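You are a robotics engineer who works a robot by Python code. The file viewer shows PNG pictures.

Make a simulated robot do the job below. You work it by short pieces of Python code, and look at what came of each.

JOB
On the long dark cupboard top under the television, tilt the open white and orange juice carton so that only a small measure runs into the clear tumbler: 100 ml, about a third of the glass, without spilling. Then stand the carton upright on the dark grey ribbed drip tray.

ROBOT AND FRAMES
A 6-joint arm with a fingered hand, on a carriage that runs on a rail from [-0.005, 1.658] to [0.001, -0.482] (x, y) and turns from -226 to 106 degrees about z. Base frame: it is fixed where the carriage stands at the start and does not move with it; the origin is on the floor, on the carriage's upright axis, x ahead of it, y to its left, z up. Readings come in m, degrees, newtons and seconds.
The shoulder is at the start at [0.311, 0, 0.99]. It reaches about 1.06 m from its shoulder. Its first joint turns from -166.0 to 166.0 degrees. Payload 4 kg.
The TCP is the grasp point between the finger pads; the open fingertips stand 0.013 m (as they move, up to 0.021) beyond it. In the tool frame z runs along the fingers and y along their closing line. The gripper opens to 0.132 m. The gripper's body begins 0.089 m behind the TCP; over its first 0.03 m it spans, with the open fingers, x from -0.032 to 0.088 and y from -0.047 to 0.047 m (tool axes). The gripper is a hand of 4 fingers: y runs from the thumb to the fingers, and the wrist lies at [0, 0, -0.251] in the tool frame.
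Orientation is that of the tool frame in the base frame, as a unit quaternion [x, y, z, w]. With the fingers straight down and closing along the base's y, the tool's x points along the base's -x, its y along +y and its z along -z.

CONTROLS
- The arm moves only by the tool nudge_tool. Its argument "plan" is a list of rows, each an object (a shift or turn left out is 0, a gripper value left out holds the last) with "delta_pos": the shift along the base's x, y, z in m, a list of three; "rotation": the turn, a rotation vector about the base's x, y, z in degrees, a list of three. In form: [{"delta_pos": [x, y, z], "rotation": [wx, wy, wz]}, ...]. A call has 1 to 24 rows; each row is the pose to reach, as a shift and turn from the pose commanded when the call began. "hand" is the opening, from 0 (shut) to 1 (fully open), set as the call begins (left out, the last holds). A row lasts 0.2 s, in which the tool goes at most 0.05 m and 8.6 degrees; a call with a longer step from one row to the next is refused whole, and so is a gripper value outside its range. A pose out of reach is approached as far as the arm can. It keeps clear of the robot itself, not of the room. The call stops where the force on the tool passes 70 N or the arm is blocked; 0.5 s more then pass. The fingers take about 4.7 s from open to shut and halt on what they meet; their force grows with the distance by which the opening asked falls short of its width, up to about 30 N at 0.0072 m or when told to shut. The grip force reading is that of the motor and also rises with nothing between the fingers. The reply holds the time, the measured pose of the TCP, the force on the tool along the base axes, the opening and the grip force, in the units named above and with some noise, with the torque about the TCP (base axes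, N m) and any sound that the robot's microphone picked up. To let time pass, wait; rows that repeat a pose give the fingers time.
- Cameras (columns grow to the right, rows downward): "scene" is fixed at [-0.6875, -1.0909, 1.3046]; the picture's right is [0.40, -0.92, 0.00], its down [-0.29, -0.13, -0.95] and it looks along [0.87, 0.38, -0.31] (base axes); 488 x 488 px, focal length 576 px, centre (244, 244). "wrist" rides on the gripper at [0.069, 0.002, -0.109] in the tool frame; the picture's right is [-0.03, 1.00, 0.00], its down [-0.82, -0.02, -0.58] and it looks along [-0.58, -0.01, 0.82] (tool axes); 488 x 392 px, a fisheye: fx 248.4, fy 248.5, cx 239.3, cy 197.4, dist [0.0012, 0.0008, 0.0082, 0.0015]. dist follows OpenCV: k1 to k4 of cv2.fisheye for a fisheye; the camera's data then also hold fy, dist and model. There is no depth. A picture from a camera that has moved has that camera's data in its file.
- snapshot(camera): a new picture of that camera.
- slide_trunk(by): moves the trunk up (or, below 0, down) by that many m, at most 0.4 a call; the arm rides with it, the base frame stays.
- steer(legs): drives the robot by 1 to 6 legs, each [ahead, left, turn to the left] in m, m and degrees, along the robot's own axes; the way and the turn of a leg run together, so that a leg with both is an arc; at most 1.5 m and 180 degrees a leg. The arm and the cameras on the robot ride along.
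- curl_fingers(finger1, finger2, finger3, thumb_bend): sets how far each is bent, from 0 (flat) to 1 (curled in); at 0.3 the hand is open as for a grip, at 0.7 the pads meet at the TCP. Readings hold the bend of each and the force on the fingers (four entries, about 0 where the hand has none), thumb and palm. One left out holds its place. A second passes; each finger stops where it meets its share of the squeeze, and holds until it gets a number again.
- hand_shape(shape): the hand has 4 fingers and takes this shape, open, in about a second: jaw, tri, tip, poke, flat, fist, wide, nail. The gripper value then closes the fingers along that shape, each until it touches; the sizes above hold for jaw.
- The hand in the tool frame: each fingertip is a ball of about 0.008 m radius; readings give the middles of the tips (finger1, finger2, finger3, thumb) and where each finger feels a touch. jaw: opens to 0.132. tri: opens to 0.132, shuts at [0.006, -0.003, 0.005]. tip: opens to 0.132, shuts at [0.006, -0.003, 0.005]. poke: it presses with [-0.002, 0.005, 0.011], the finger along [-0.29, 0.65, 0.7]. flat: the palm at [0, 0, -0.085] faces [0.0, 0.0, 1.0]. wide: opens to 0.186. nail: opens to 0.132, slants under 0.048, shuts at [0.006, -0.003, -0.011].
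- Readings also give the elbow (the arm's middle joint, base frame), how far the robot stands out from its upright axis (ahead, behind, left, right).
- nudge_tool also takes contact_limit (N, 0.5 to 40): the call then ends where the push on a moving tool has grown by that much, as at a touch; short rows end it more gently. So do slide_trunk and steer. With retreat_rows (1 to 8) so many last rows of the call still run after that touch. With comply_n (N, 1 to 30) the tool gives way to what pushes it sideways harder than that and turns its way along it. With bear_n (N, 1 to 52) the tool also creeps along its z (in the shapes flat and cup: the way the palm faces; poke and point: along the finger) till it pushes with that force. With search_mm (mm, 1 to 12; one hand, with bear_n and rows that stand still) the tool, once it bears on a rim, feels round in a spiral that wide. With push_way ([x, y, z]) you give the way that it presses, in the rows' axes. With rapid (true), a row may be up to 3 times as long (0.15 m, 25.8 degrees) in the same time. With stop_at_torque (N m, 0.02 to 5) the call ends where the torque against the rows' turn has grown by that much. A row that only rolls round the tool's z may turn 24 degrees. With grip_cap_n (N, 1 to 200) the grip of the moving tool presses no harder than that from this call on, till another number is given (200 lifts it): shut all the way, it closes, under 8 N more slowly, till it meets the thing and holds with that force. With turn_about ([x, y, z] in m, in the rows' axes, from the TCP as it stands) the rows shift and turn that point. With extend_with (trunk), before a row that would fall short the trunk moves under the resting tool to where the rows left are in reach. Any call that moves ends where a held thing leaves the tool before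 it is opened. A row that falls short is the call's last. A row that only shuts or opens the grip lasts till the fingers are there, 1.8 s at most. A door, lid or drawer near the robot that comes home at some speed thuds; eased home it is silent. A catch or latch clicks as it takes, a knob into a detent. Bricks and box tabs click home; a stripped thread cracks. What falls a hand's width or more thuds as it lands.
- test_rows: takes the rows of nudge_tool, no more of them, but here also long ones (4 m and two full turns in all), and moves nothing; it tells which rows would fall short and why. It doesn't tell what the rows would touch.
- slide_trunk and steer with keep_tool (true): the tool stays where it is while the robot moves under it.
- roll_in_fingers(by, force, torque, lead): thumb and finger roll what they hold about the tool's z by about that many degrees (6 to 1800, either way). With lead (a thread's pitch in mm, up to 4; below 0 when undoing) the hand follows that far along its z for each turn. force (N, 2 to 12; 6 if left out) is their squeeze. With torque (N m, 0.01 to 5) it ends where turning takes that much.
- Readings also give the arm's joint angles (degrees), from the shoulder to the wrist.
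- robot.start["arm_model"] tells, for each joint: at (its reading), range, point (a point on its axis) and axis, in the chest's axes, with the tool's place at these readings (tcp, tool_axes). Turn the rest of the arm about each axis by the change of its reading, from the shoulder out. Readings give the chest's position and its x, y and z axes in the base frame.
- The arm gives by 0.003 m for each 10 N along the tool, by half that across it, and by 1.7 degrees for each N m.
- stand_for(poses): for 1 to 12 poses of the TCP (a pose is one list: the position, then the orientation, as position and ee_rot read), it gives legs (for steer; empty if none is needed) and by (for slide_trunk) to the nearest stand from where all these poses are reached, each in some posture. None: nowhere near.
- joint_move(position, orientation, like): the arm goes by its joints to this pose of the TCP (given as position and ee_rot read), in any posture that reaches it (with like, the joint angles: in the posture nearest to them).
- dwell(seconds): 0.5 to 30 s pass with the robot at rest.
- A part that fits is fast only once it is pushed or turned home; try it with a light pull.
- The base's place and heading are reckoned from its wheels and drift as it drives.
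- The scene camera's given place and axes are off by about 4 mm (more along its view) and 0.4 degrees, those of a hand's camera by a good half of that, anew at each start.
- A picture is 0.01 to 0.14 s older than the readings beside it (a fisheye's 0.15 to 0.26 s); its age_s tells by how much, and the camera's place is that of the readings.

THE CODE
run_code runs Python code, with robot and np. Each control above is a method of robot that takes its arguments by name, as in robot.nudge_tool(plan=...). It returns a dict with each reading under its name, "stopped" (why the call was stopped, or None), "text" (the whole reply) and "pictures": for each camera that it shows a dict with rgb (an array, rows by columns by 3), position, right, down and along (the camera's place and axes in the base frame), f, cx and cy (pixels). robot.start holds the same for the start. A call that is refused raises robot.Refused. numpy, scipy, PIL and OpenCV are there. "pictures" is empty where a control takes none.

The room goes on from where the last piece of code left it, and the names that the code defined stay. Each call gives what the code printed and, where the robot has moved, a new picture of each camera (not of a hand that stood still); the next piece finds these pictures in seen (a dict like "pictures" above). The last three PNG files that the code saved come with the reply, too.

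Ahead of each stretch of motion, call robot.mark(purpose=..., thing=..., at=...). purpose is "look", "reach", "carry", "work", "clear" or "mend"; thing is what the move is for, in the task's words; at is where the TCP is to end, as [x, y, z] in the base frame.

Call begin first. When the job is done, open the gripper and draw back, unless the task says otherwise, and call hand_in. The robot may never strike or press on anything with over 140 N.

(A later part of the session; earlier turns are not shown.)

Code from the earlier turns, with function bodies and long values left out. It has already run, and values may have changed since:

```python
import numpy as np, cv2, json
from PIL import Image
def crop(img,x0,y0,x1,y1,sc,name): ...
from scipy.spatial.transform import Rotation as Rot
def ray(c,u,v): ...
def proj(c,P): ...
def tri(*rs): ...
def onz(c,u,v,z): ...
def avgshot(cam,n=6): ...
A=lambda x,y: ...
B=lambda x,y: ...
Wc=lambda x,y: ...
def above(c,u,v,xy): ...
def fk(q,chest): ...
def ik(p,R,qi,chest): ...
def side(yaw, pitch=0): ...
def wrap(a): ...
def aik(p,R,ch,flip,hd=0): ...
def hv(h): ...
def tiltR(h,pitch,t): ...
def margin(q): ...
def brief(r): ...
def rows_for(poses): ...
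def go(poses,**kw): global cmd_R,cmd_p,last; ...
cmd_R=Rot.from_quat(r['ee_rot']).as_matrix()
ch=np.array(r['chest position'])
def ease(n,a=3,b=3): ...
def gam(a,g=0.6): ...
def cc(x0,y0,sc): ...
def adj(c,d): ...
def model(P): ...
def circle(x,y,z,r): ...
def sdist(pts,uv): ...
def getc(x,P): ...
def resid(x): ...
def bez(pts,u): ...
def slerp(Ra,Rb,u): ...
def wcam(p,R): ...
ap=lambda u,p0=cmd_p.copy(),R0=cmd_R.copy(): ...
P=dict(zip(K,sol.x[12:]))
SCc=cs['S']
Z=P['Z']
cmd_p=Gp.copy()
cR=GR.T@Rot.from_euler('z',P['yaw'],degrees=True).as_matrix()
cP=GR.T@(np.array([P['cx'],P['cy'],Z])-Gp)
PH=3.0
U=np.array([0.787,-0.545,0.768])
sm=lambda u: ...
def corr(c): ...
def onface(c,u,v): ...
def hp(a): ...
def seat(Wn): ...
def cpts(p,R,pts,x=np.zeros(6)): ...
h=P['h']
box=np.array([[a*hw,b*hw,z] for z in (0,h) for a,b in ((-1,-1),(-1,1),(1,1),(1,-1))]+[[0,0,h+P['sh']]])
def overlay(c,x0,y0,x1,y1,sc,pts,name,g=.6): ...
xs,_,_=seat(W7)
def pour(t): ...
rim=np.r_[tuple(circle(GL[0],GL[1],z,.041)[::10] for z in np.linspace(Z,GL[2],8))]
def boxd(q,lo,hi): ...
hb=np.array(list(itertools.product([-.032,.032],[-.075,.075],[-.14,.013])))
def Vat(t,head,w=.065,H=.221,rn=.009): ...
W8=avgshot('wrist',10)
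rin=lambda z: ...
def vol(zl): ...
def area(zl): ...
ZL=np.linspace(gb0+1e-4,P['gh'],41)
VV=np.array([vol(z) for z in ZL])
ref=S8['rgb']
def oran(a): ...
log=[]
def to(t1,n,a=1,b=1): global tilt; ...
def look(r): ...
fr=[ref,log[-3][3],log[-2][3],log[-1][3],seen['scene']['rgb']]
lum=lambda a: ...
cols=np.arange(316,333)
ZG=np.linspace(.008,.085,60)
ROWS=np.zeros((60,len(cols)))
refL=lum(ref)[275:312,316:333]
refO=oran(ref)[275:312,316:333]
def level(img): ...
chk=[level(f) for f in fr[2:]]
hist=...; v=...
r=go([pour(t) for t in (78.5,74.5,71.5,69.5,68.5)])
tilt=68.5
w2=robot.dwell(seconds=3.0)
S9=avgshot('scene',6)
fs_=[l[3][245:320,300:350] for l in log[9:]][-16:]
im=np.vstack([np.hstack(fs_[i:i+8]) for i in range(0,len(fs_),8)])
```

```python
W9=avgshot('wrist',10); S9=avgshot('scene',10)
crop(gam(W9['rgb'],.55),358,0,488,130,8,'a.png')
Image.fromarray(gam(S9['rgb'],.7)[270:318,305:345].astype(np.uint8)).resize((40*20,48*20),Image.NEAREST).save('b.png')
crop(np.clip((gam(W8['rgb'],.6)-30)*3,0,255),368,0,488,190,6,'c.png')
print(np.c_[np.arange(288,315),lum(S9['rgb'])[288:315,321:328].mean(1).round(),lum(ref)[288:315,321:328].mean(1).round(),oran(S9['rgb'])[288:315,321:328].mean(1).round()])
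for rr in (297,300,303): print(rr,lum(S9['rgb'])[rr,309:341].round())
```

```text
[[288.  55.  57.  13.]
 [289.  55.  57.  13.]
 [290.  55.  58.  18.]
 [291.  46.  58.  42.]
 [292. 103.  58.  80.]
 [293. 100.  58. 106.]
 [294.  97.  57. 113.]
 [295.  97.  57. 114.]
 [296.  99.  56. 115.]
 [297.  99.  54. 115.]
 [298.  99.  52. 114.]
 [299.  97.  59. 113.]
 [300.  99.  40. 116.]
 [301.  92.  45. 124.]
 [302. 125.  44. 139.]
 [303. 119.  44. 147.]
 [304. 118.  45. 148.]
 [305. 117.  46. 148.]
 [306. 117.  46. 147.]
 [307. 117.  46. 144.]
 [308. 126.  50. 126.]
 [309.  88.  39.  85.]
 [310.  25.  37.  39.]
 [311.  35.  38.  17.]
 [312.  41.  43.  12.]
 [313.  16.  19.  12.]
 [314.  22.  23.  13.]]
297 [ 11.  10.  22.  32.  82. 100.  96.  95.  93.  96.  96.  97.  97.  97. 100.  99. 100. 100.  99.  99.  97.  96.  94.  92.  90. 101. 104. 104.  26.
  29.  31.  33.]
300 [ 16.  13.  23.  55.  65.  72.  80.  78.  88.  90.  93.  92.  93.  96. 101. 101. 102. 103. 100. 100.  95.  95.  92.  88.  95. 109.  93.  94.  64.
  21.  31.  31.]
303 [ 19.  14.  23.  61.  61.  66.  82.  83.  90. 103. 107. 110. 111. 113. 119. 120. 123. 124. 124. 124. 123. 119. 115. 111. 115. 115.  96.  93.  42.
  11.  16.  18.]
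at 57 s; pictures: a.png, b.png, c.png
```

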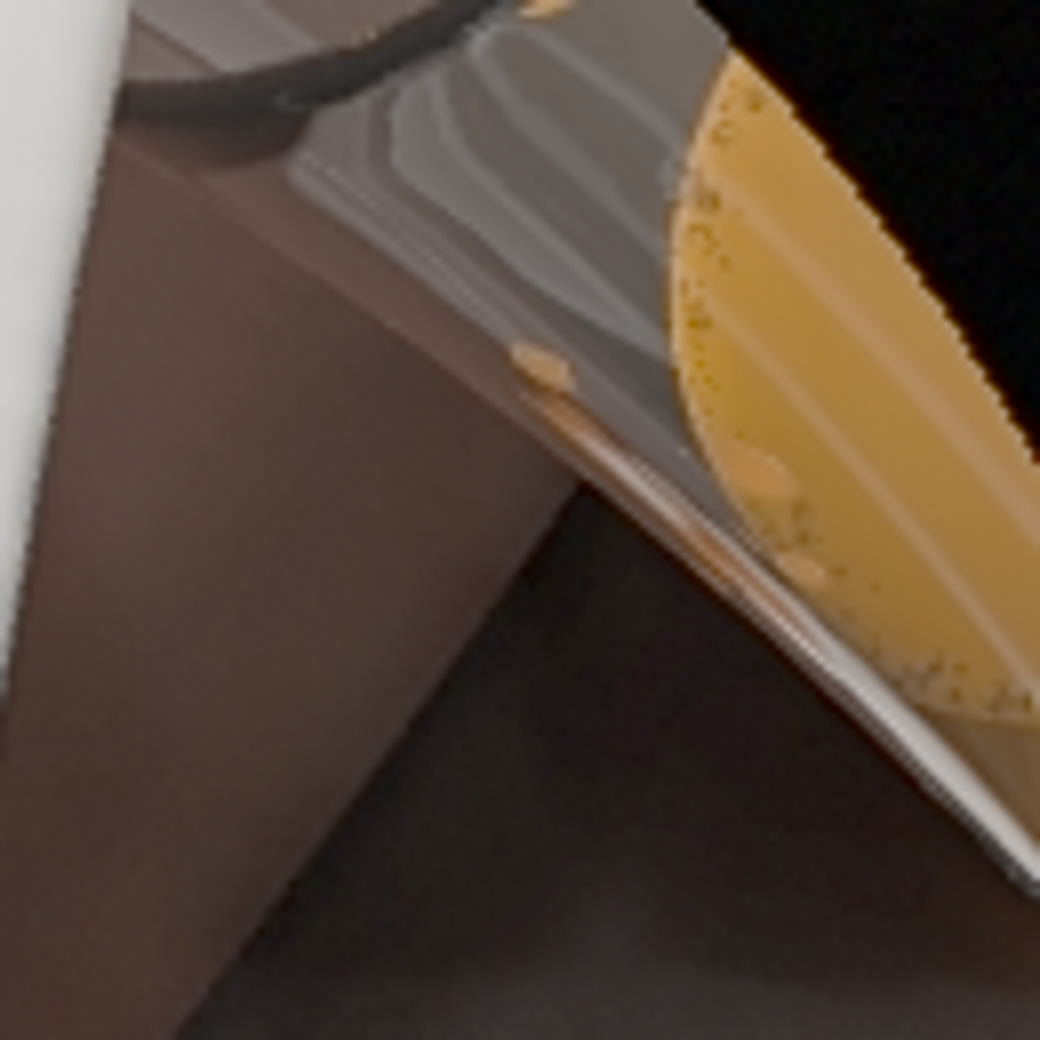

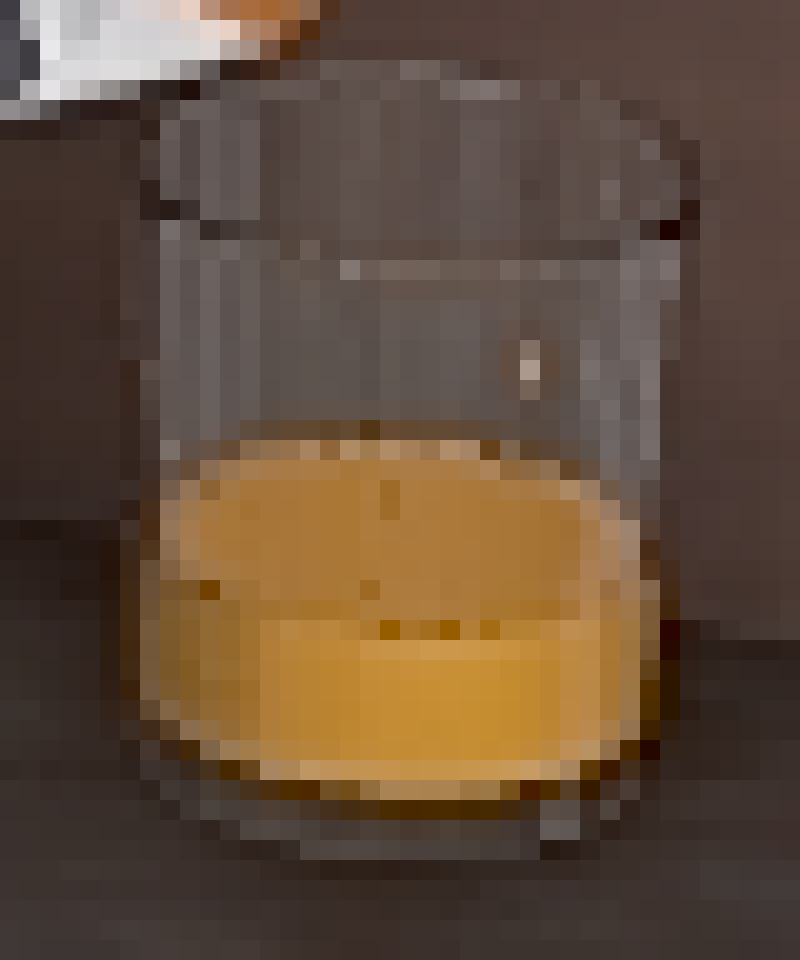

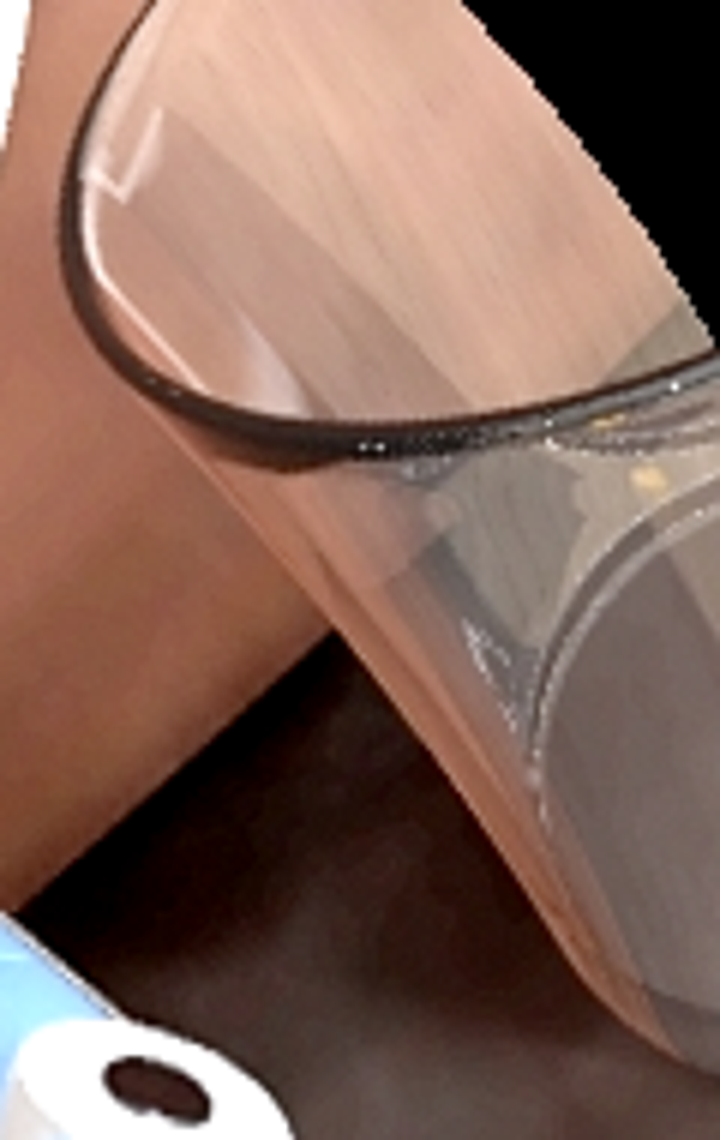

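```python
robot.mark(purpose='work',thing='juice carton, top the tumbler up to 100 ml',at=pour(82.4)[0].tolist())
n0=len(log)
v=look(to(82.4,11,1,8)); hist=[v]
for k in range(30):
    if v>=100.5: break
    if len(hist)>4 and hist[-1]-hist[-5]<3 and tilt<83.5: v=look(to(tilt+.4,1)); hist=[]
    else: v=look(last)
    hist.append(v)
r=go([pour(t) for t in (78.5,74.5,71.5,69.5,68.5)]); tilt=68.5; look(r)
w3=robot.dwell(seconds=3.0); print(w3['mean force']); look(w3)
S10=avgshot('scene',8); W10=avgshot('wrist',6); print(level(S10['rgb']))
Image.fromarray(gam(S10['rgb'],.7)[270:318,305:345].astype(np.uint8)).resize((40*20,48*20),Image.NEAREST).save('a.png')
print(np.c_[np.arange(288,315),lum(S10['rgb'])[288:315,321:328].mean(1).round()].T)
fs_=[l[3][245:320,300:350] for l in log[n0:]][-16:]
while len(fs_)%8: fs_.append(fs_[-1]*0)
im=np.vstack([np.hstack(fs_[i:i+8]) for i in range(0,len(fs_),8)]); Image.fromarray(gam(im.astype(float),.7).astype(np.uint8)).resize((im.shape[1]*4,im.shape[0]*4),Image.BICUBIC).save('b.png')
crop(gam(W10['rgb'],.55),358,0,488,130,8,'c.png')
```

```text
59.9 82.4 (0.0393, 0.039, 101.7) None
62.0 68.5 (0.0405, 0.0402, 106.5) None
[0.2, -0.06, -6.87]
65.9 68.5 (0.0391, 0.0385, 101.1) None
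(0.0391, 0.0385, 101.1)
[[288. 289. 290. 291. 292. 293. 294. 295. 296. 297. 298. 299. 300. 301. 302. 303. 304. 305. 306. 307. 308. 309. 310. 311. 312. 313. 314.]
 [ 55.  54.  47. 102. 103. 100. 101. 100. 101. 101. 101. 101.  94. 127. 121. 120. 120. 119. 117. 117. 126.  88.  26.  35.  41.  17.  21.]]
at 66 s; pictures: scene, wrist, a.png, b.png, c.png
```

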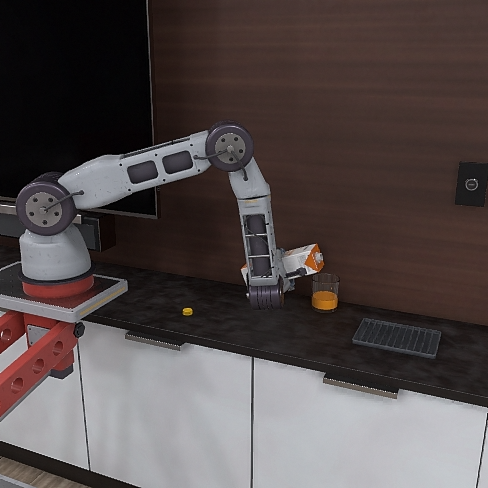

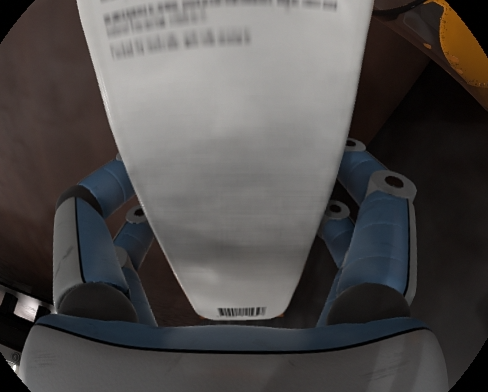

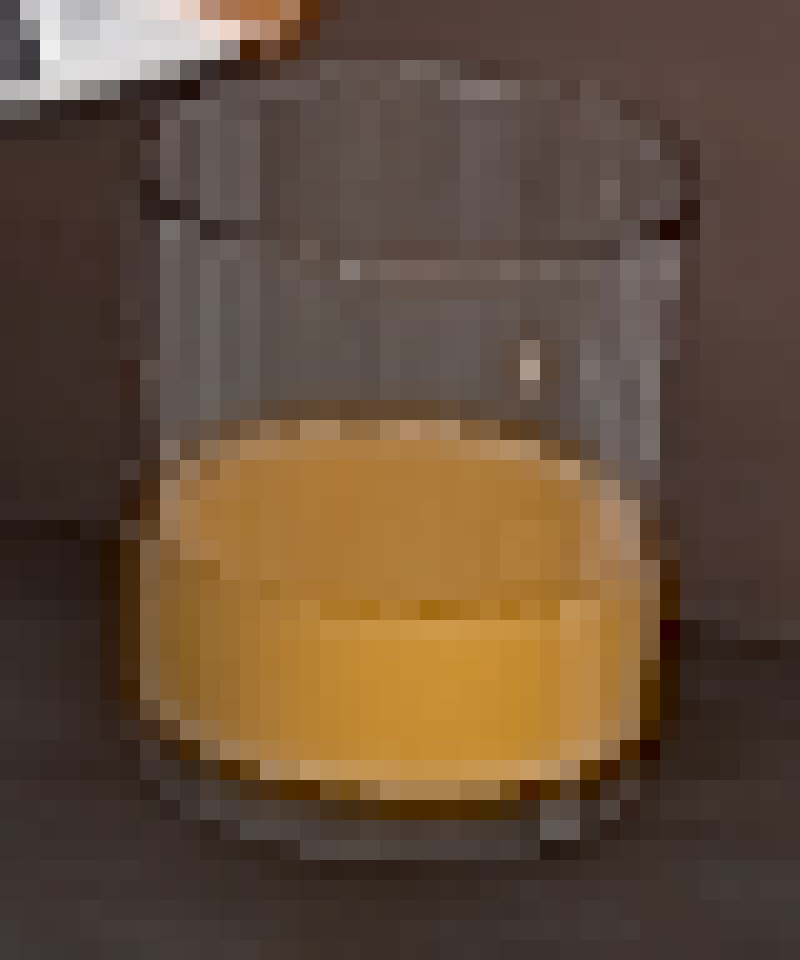

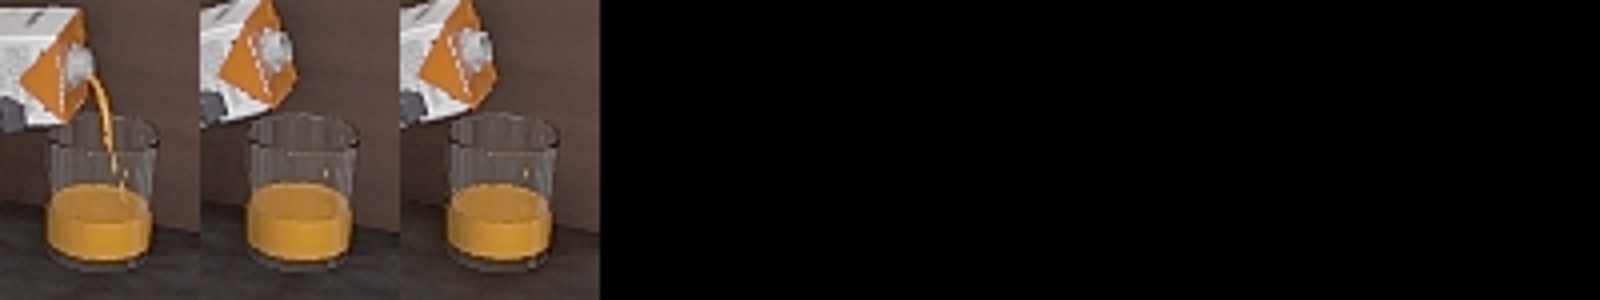

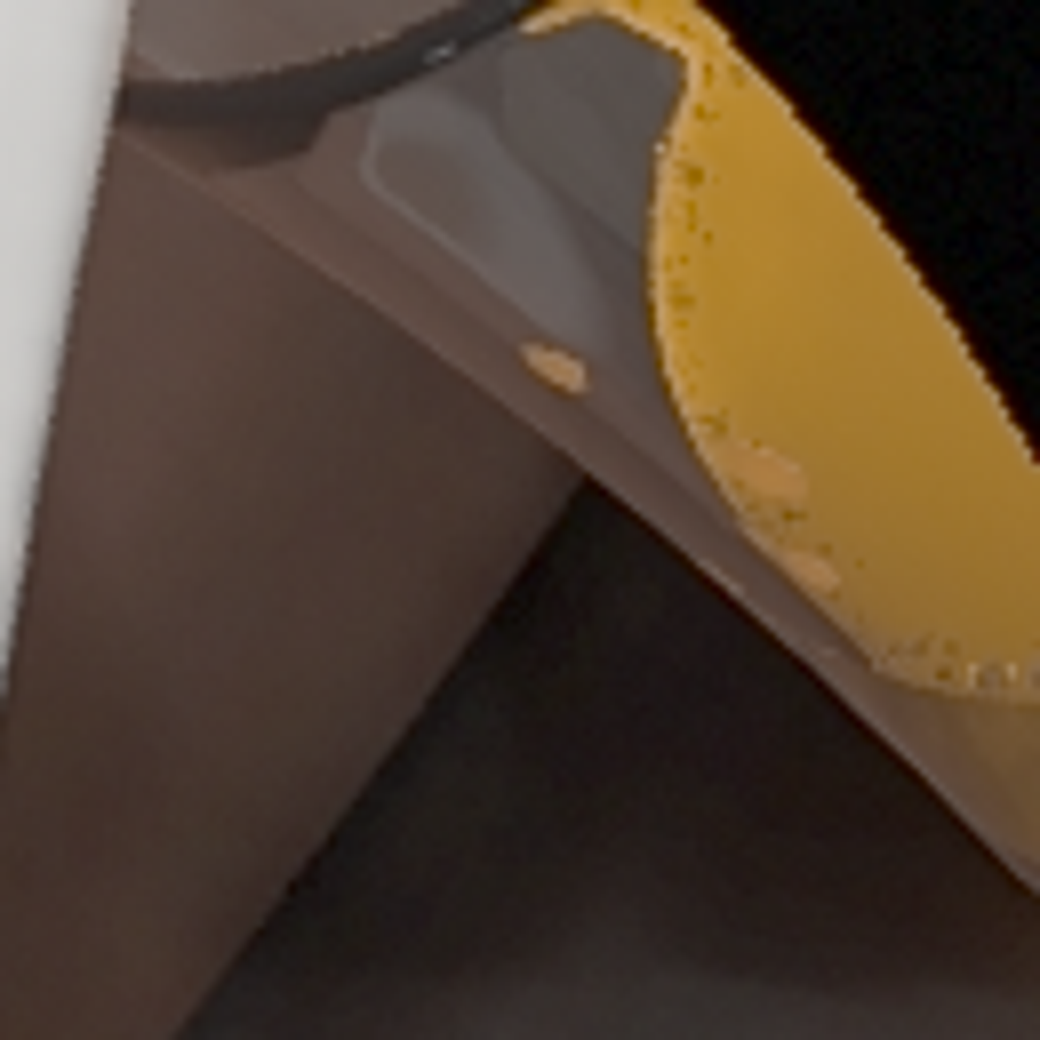

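```python
x10,_,_=seat(W10); print(x10[:3]*1000,np.degrees(x10[3:]))
RT=side(1.0,10); bT=cpts(np.zeros(3),np.eye(3),[0,0,0],x10)[0]
TP=np.array([P['tx'],P['ty']+.008,Z+.010])-RT@bT; print(TP)
def carry(u):
    t=68.5*(1-sm(u/.6)); p,R=pour(t)
    p=p+np.array([(TP[0]-U[0])*sm((u-.14)/.44),(TP[1]-U[1])*sm((u-.42)/.56),.018*sm(u/.3)+(TP[2]+.016-U[2]-.018)*sm((u-.75)/.25)])
    return p,Rot.from_euler('z',(1-PH)*sm((u-.4)/.6),degrees=True).as_matrix()@R
ps=[carry(u) for u in np.arange(1,25)/24]; pp=cmd_p
for p,R in ps:
    q=(rim-p)@R
    print(p,'step %.3f hand-glass %.3f carton-glass %.3f carton-top %.3f'%(np.linalg.norm(p-pp),boxd(q,hb.min(0),hb.max(0)),boxd((q-cP)@cR,[-.035,-.035,0],[.035,.035,h]),cpts(p,R,box,xs)[:,2].min()-Z),aik(p,R,ch,1)[0].round()); pp=p
print(robot.test_rows(plan=rows_for(ps))['text']); print(cmd_p,w3['position'])
```

```text
[-0.44   0.887 -0.111] [ 0.161  0.038 -0.251]
[ 0.689 -0.912  0.741]
[ 0.791 -0.564  0.734] step 0.001 hand-glass 0.036 carton-glass 0.017 carton-top 0.037 [ 62.  67.   0. 105. 105.  84. -14.]
[ 0.791 -0.565  0.736] step 0.002 hand-glass 0.033 carton-glass 0.021 carton-top 0.035 [ 62.  67.   0. 105. 105.  84. -17.]
[ 0.791 -0.568  0.739] step 0.004 hand-glass 0.026 carton-glass 0.028 carton-top 0.033 [ 62.  66.   0. 105. 105.  83. -20.]
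[ 0.79  -0.569  0.745] step 0.006 hand-glass 0.021 carton-glass 0.039 carton-top 0.032 [ 62.  65.   0. 106. 105.  82. -25.]
[ 0.785 -0.569  0.753] step 0.010 hand-glass 0.018 carton-glass 0.051 carton-top 0.034 [ 63.  63.   0. 108. 106.  81. -31.]
[ 0.775 -0.566  0.763] step 0.014 hand-glass 0.025 carton-glass 0.065 carton-top 0.037 [ 63.  61.   0. 111. 106.  80. -39.]
[ 0.763 -0.562  0.77 ] step 0.015 hand-glass 0.036 carton-glass 0.076 carton-top 0.039 [ 64.  59.   0. 114. 106.  80. -47.]
[ 0.749 -0.558  0.776] step 0.016 hand-glass 0.048 carton-glass 0.085 carton-top 0.042 [ 65.  57.   0. 117. 106.  80. -55.]
[ 0.735 -0.554  0.781] step 0.016 hand-glass 0.059 carton-glass 0.091 carton-top 0.045 [ 67.  56.   0. 119. 106.  79. -64.]
[ 0.72  -0.551  0.782] step 0.015 hand-glass 0.067 carton-glass 0.095 carton-top 0.046 [ 68.  55.   0. 122. 106.  80. -72.]
[ 0.708 -0.554  0.784] step 0.013 hand-glass 0.072 carton-glass 0.094 carton-top 0.049 [ 69.  55.   0. 123. 105.  80. -78.]
[ 0.698 -0.567  0.785] step 0.017 hand-glass 0.071 carton-glass 0.082 carton-top 0.052 [ 71.  55.   0. 122. 104.  79. -82.]
[ 0.691 -0.59   0.786] step 0.024 hand-glass 0.067 carton-glass 0.065 carton-top 0.054 [ 73.  55.   0. 119. 103.  79. -83.]
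[ 0.689 -0.621  0.786] step 0.030 hand-glass 0.064 carton-glass 0.045 carton-top 0.055 [ 74.  56.   0. 115. 102.  78. -81.]
[ 0.689 -0.657  0.786] step 0.036 hand-glass 0.065 carton-glass 0.031 carton-top 0.055 [ 75.  57.   0. 109. 100.  77. -76.]
[ 0.689 -0.696  0.786] step 0.039 hand-glass 0.066 carton-glass 0.032 carton-top 0.055 [ 76.  59.   0. 102.  98.  77. -71.]
[ 0.689 -0.737  0.786] step 0.041 hand-glass 0.067 carton-glass 0.033 carton-top 0.055 [ 77.  62.   0.  94.  96.  76. -65.]
[ 0.689 -0.777  0.786] step 0.040 hand-glass 0.068 carton-glass 0.043 carton-top 0.055 [ 78.  65.   0.  85.  94.  76. -60.]
[ 0.689 -0.815  0.784] step 0.038 hand-glass 0.074 carton-glass 0.067 carton-top 0.053 [ 79.  68.   0.  76.  92.  76. -54.]
[ 0.689 -0.85   0.778] step 0.035 hand-glass 0.087 carton-glass 0.094 carton-top 0.047 [ 79.  72.   0.  67.  90.  76. -48.]
[ 0.689 -0.878  0.771] step 0.029 hand-glass 0.103 carton-glass 0.118 carton-top 0.040 [ 80.  77.   0.  57.  89.  77. -43.]
[ 0.689 -0.899  0.764] step 0.022 hand-glass 0.117 carton-glass 0.137 carton-top 0.033 [ 80.  81.   0.  49.  88.  77. -39.]
[ 0.689 -0.91   0.759] step 0.013 hand-glass 0.126 carton-glass 0.148 carton-top 0.028 [ 80.  84.   0.  43.  87.  77. -36.]
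[ 0.689 -0.912  0.757] step 0.003 hand-glass 0.127 carton-glass 0.149 carton-top 0.025 [ 80.  84.   0.  42.  87.  77. -35.]
every row is in reach
fingertips at the last pose, as now bent (base frame): [[0.697, -0.949, 0.774], [0.691, -0.949, 0.738], [0.689, -0.873, 0.738], [0.696, -0.873, 0.774]]
[ 0.791 -0.563  0.734] [0.7904, -0.561, 0.733]
at 66 s; pictures: scene, wrist
```

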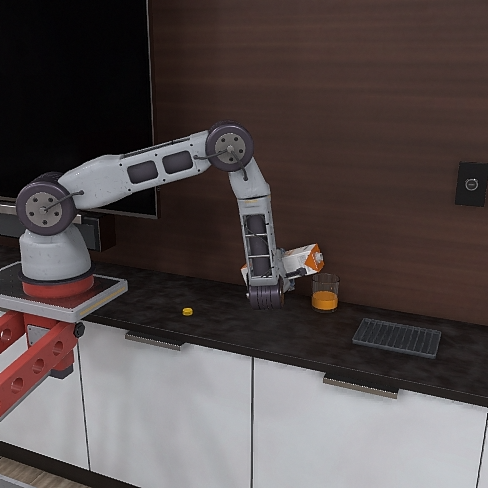

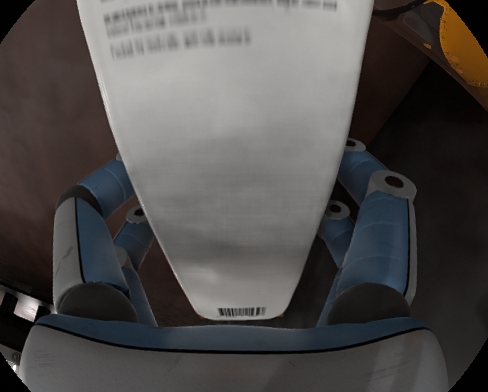

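```python
robot.mark(purpose='carry',thing='juice carton to the drip tray',at=TP.tolist())
r=go(ps); print(r['text'])
S11=avgshot('scene',4); W11=avgshot('wrist',4)
x11,_,_=seat(W11); print(x11[:3]*1000,np.degrees(x11[3:]))
Rm=Rot.from_quat(r['ee_rot']).as_matrix(); bx=cpts(np.array(r['position']),Rm,box,x11); print(bx[:4])
M=model(P); ft_=bx[:4].copy(); ft_[:,2]=Z+.01
overlay(S11,330,235,460,370,7,np.r_[bx,ft_],'a.png')
overlay(W11,0,180,488,392,3,np.array([M[k] for k in ('trA2','trB2','trC','trD')]),'b.png')
```

```text
t: 70.9
position: [0.6882, -0.9101, 0.7563]
ee_rot: [0.767, 0.007, 0.642, -0.009]
wrist_force: [0.1, -0.1, -7.0]
wrist_torque: [-0.01, -0.05, 0.03]
finger_gap: 0.06
finger_force: 22.1
shape: jaw
bend: [0.52, 0.52, 0.52, 0.51]
finger forces: [21.8, 21.8, 21.3, 0.1, 22.3, 0.0]
fingertips: [[0.0176, 0.0381, 0.0044], [-0.018, 0.0384, 0.0045], [-0.0185, -0.0382, 0.0049], [0.0177, -0.0374, 0.0042]]
touch: [[0.018, 0.0334, 0.0049], [-0.0176, 0.0327, 0.0051], [-0.0179, -0.0341, 0.0043], [0.0174, -0.0342, 0.0049]]
joint angles: [80.1, 83.6, 0.0, 43.7, 87.0, 76.9, -35.9]
elbow: [0.3834, -0.5991, 0.9963]
joints allow a turn about the tool's z of: [200.0, -130.0]
trunk travel left (down, up): [-0.304, 0.324]
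robot x, y, heading: [0.0028, -0.1793, -0.2]
stands out: [0.71, 0.3, 2.066, 0.803]
chest position: [0.3122, -0.1777, 0.9899]
chest axes: [[1.0, 0.0, -0.0002], [0.0, 1.0, 0.0002], [0.0002, -0.0002, 1.0]]
[-0.653  0.614  0.004] [ 0.063  0.384 -0.138]
[[ 0.653 -0.945  0.651]
 [ 0.652 -0.878  0.651]
 [ 0.719 -0.877  0.651]
 [ 0.72  -0.943  0.651]]
at 71 s; pictures: scene, wrist, a.png, b.png
```

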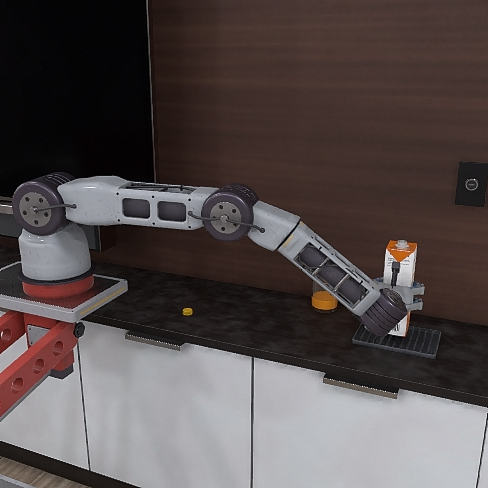

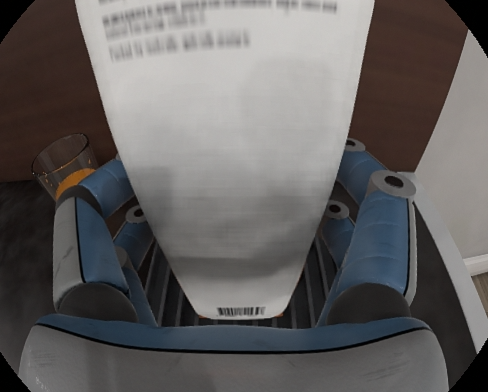

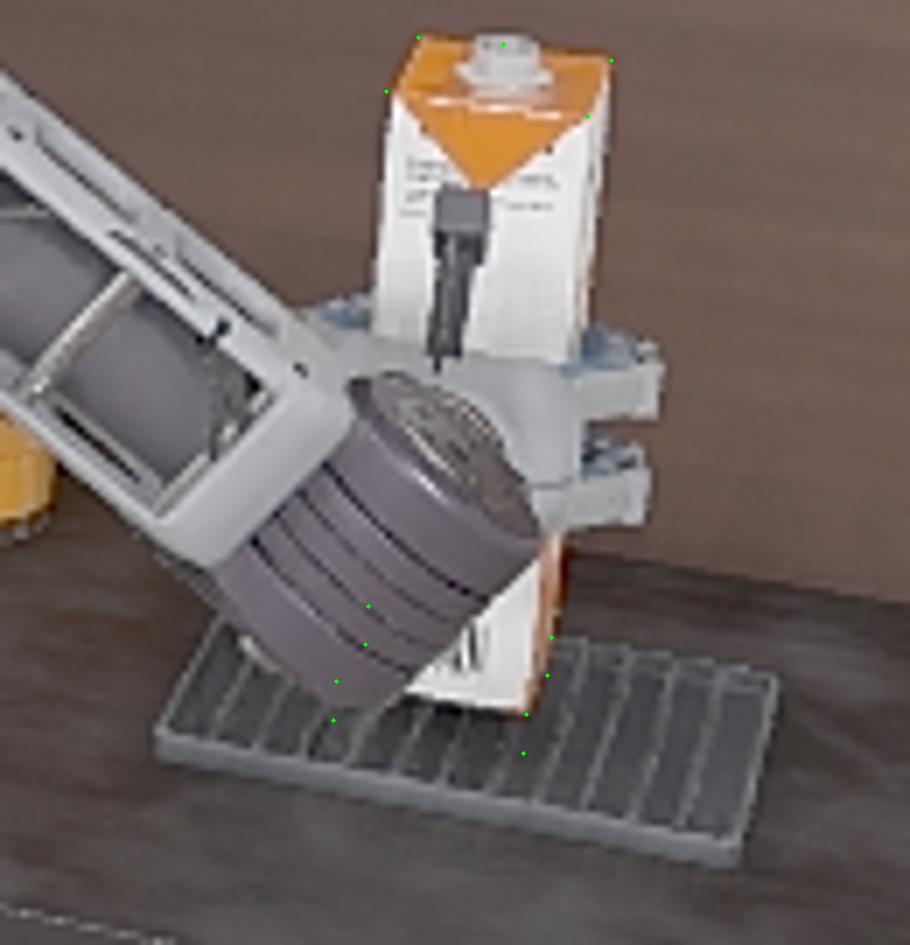

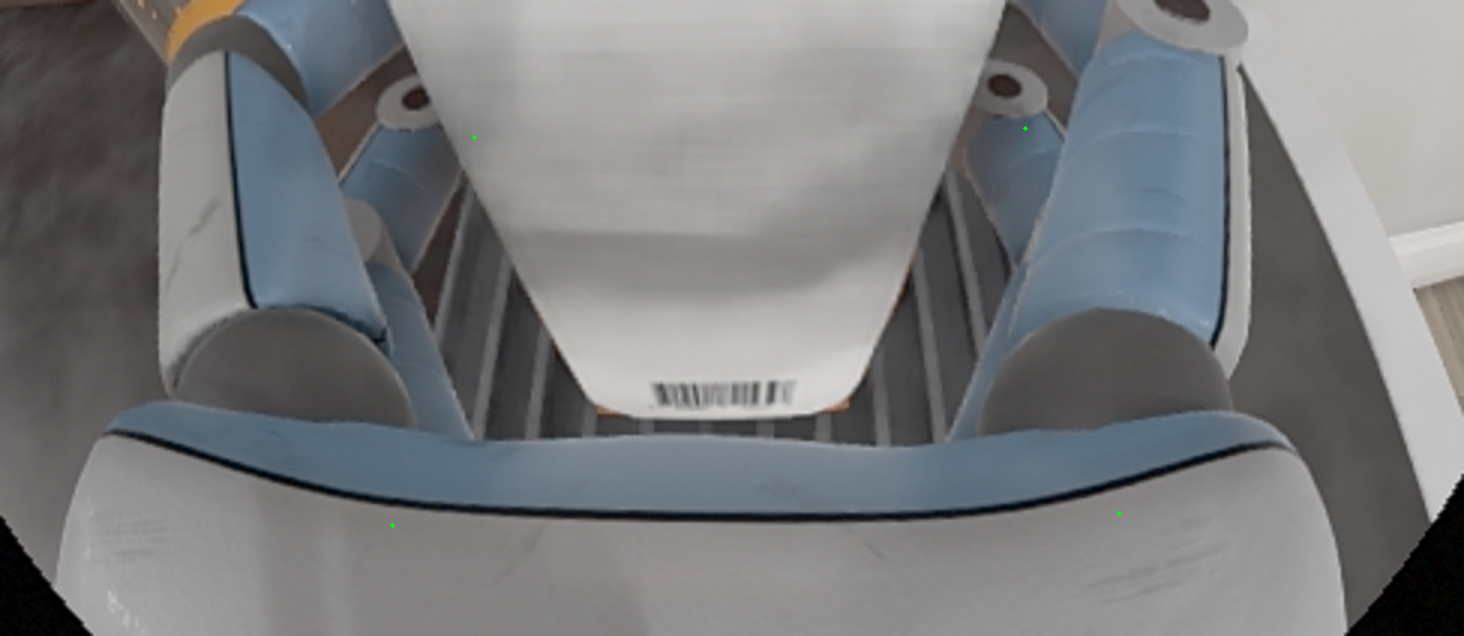

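```python
p0=cmd_p.copy()
ps=[(p0+[0,-.003*min(1,d/.008),-d],cmd_R) for d in (.004,.008,.011,.0135,.0155,.017,.0185,.02,.0215,.023)]
r=go(ps,contact_limit=5); print(r['text'])
```

```text
t: 72.8
position: [0.6882, -0.9133, 0.7435]
ee_rot: [0.766, 0.008, 0.643, -0.006]
wrist_force: [-0.3, -0.8, -3.0]
wrist_torque: [0.0, 0.03, 0.03]
finger_gap: 0.06
finger_force: 21.9
shape: jaw
bend: [0.52, 0.52, 0.52, 0.51]
finger forces: [21.9, 21.9, 21.3, 0.0, 21.9, 0.0]
fingertips: [[0.0176, 0.0381, 0.0044], [-0.018, 0.0384, 0.0045], [-0.0185, -0.0382, 0.0049], [0.0177, -0.0374, 0.0042]]
touch: [[0.0183, 0.0327, 0.005], [-0.0174, 0.0337, 0.0043], [-0.0177, -0.0342, 0.0043], [0.0178, -0.0338, 0.0053]]
joint angles: [80.0, 86.0, 0.0, 40.7, 87.1, 76.9, -35.7]
elbow: [0.3846, -0.5974, 0.9798]
joints allow a turn about the tool's z of: [200.0, -130.0]
trunk travel left (down, up): [-0.304, 0.324]
robot x, y, heading: [0.0028, -0.1793, -0.2]
stands out: [0.71, 0.3, 2.066, 0.805]
chest position: [0.3121, -0.1776, 0.9899]
chest axes: [[1.0, -0.0001, -0.0001], [0.0001, 1.0, 0.0001], [0.0001, -0.0001, 1.0]]
stopped in row 7: the force on the tool changed by as much as was asked; the commanded pose now lies on the row's line, as far along as the tool got
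at 73 s; pictures: scene, wrist
```

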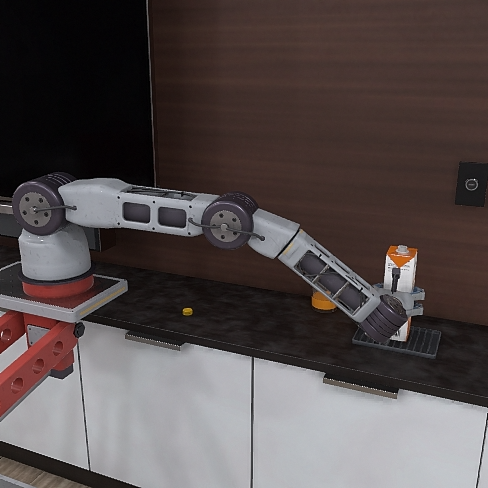

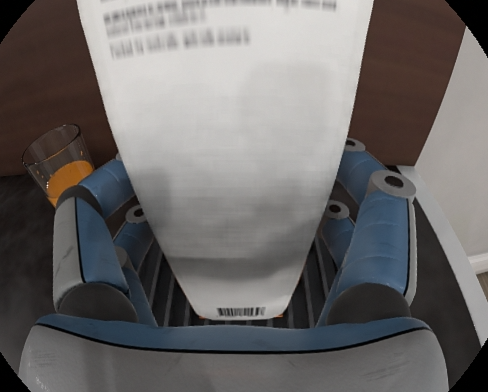

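```python
END=cmd_p+[-.17,0,.07]
robot.mark(purpose='clear',thing='juice carton',at=END.tolist())
r=go([(cmd_p,cmd_R)],hand=0.85); print(r['text'])
```

```text
t: 75.9
position: [0.6897, -0.9137, 0.7426]
ee_rot: [0.766, 0.008, 0.643, -0.005]
wrist_force: [0.3, -1.1, 0.1]
mean force: [0.06, -0.19, -0.52]
wrist_torque: [0.02, -0.02, 0.0]
finger_gap: 0.112
finger_force: 0.1
shape: jaw
bend: [0.36, 0.36, 0.36, 0.37]
finger forces: [0.0, 0.0, 0.1, 0.1, 0.0, 0.1]
fingertips: [[0.018, 0.0642, 0.0066], [-0.0184, 0.0641, 0.0058], [-0.0182, -0.0648, 0.0043], [0.018, -0.0644, 0.0052]]
joint angles: [80.1, 86.3, 0.0, 39.9, 87.0, 77.0, -35.3]
elbow: [0.3818, -0.5977, 0.9751]
joints allow a turn about the tool's z of: [200.0, -130.0]
trunk travel left (down, up): [-0.304, 0.324]
robot x, y, heading: [0.0028, -0.1793, -0.2]
stands out: [0.709, 0.3, 2.066, 0.814]
chest position: [0.312, -0.1775, 0.9899]
chest axes: [[1.0, -0.0001, 0.0], [0.0001, 1.0, 0.0], [0.0, 0.0, 1.0]]
at 76 s; pictures: scene, wrist
```

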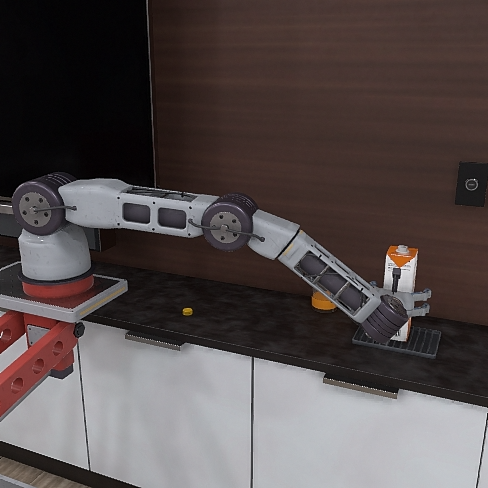

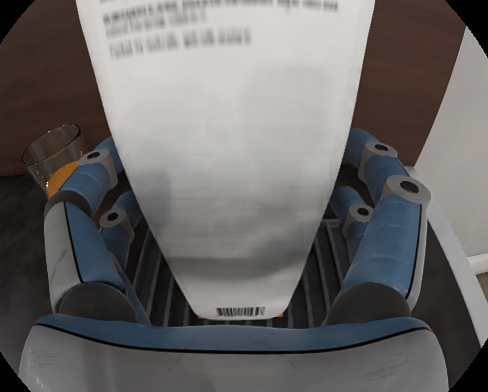

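```python
p0=cmd_p.copy(); END=p0+[-.19,0,.14]
robot.mark(purpose='clear',thing='juice carton',at=END.tolist())
r=go([(bez([p0,p0+[-.12,0,.02],END],u),cmd_R) for u in ease(10,3,3)],hand=1.0); brief(r)
S12=avgshot('scene',8); W12=avgshot('wrist',6); print(level(S12['rgb']))
crop(gam(S12['rgb']),270,230,460,375,6,'a.png')
crop(gam(W12['rgb']),0,0,488,392,2,'b.png')
```

```text
{'stopped': None, 't': 78.4, 'position': [0.4971, -0.9138, 0.8814], 'ee_rot': [0.766, 0.009, 0.643, -0.006], 'wrist_force': [0.4, -0.6, -0.1], 'wrist_torque': [0.0, -0.02, 0.0], 'finger_gap': 0.1315, 'finger_force': 0.1, 'joint angles': [94.7, 68.9, 0.0, 55.5, 78.5, 89.0, -34.9], 'robot x, y, heading': [0.0028, -0.1793, -0.2], 'chest position': [0.312, -0.1775, 0.9899]}
(0.0395, 0.0388, 102.6)
at 78 s; pictures: scene, wrist, a.png, b.png
```

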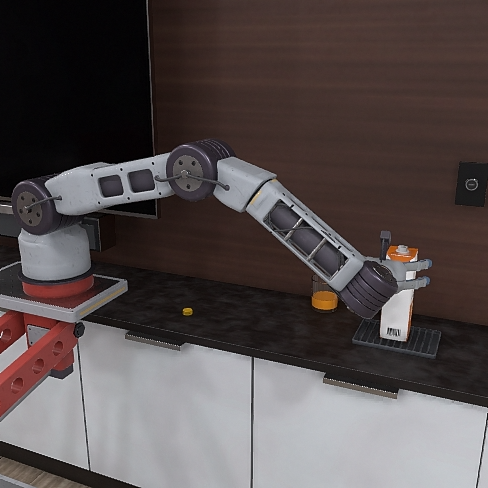

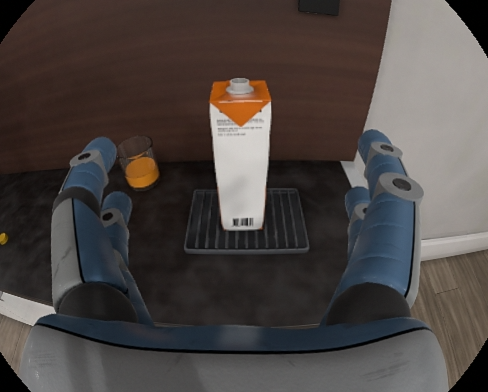

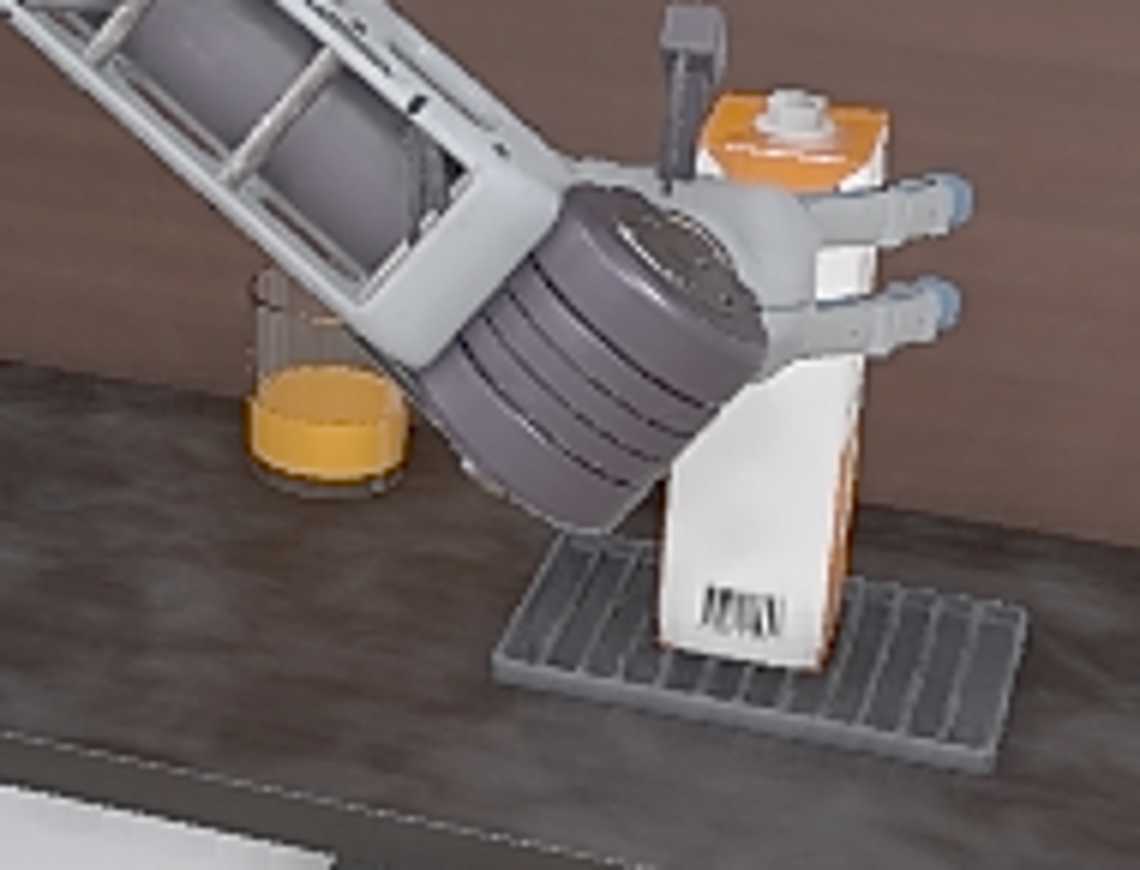

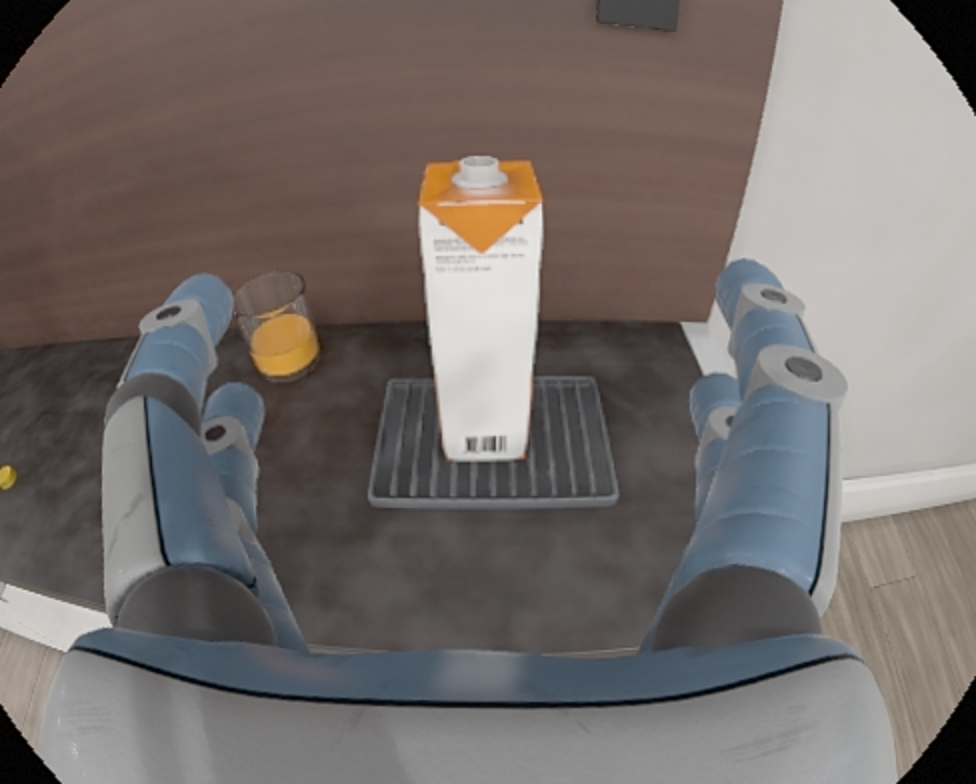

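Request:
hand_in()

```text
Handed in.
```

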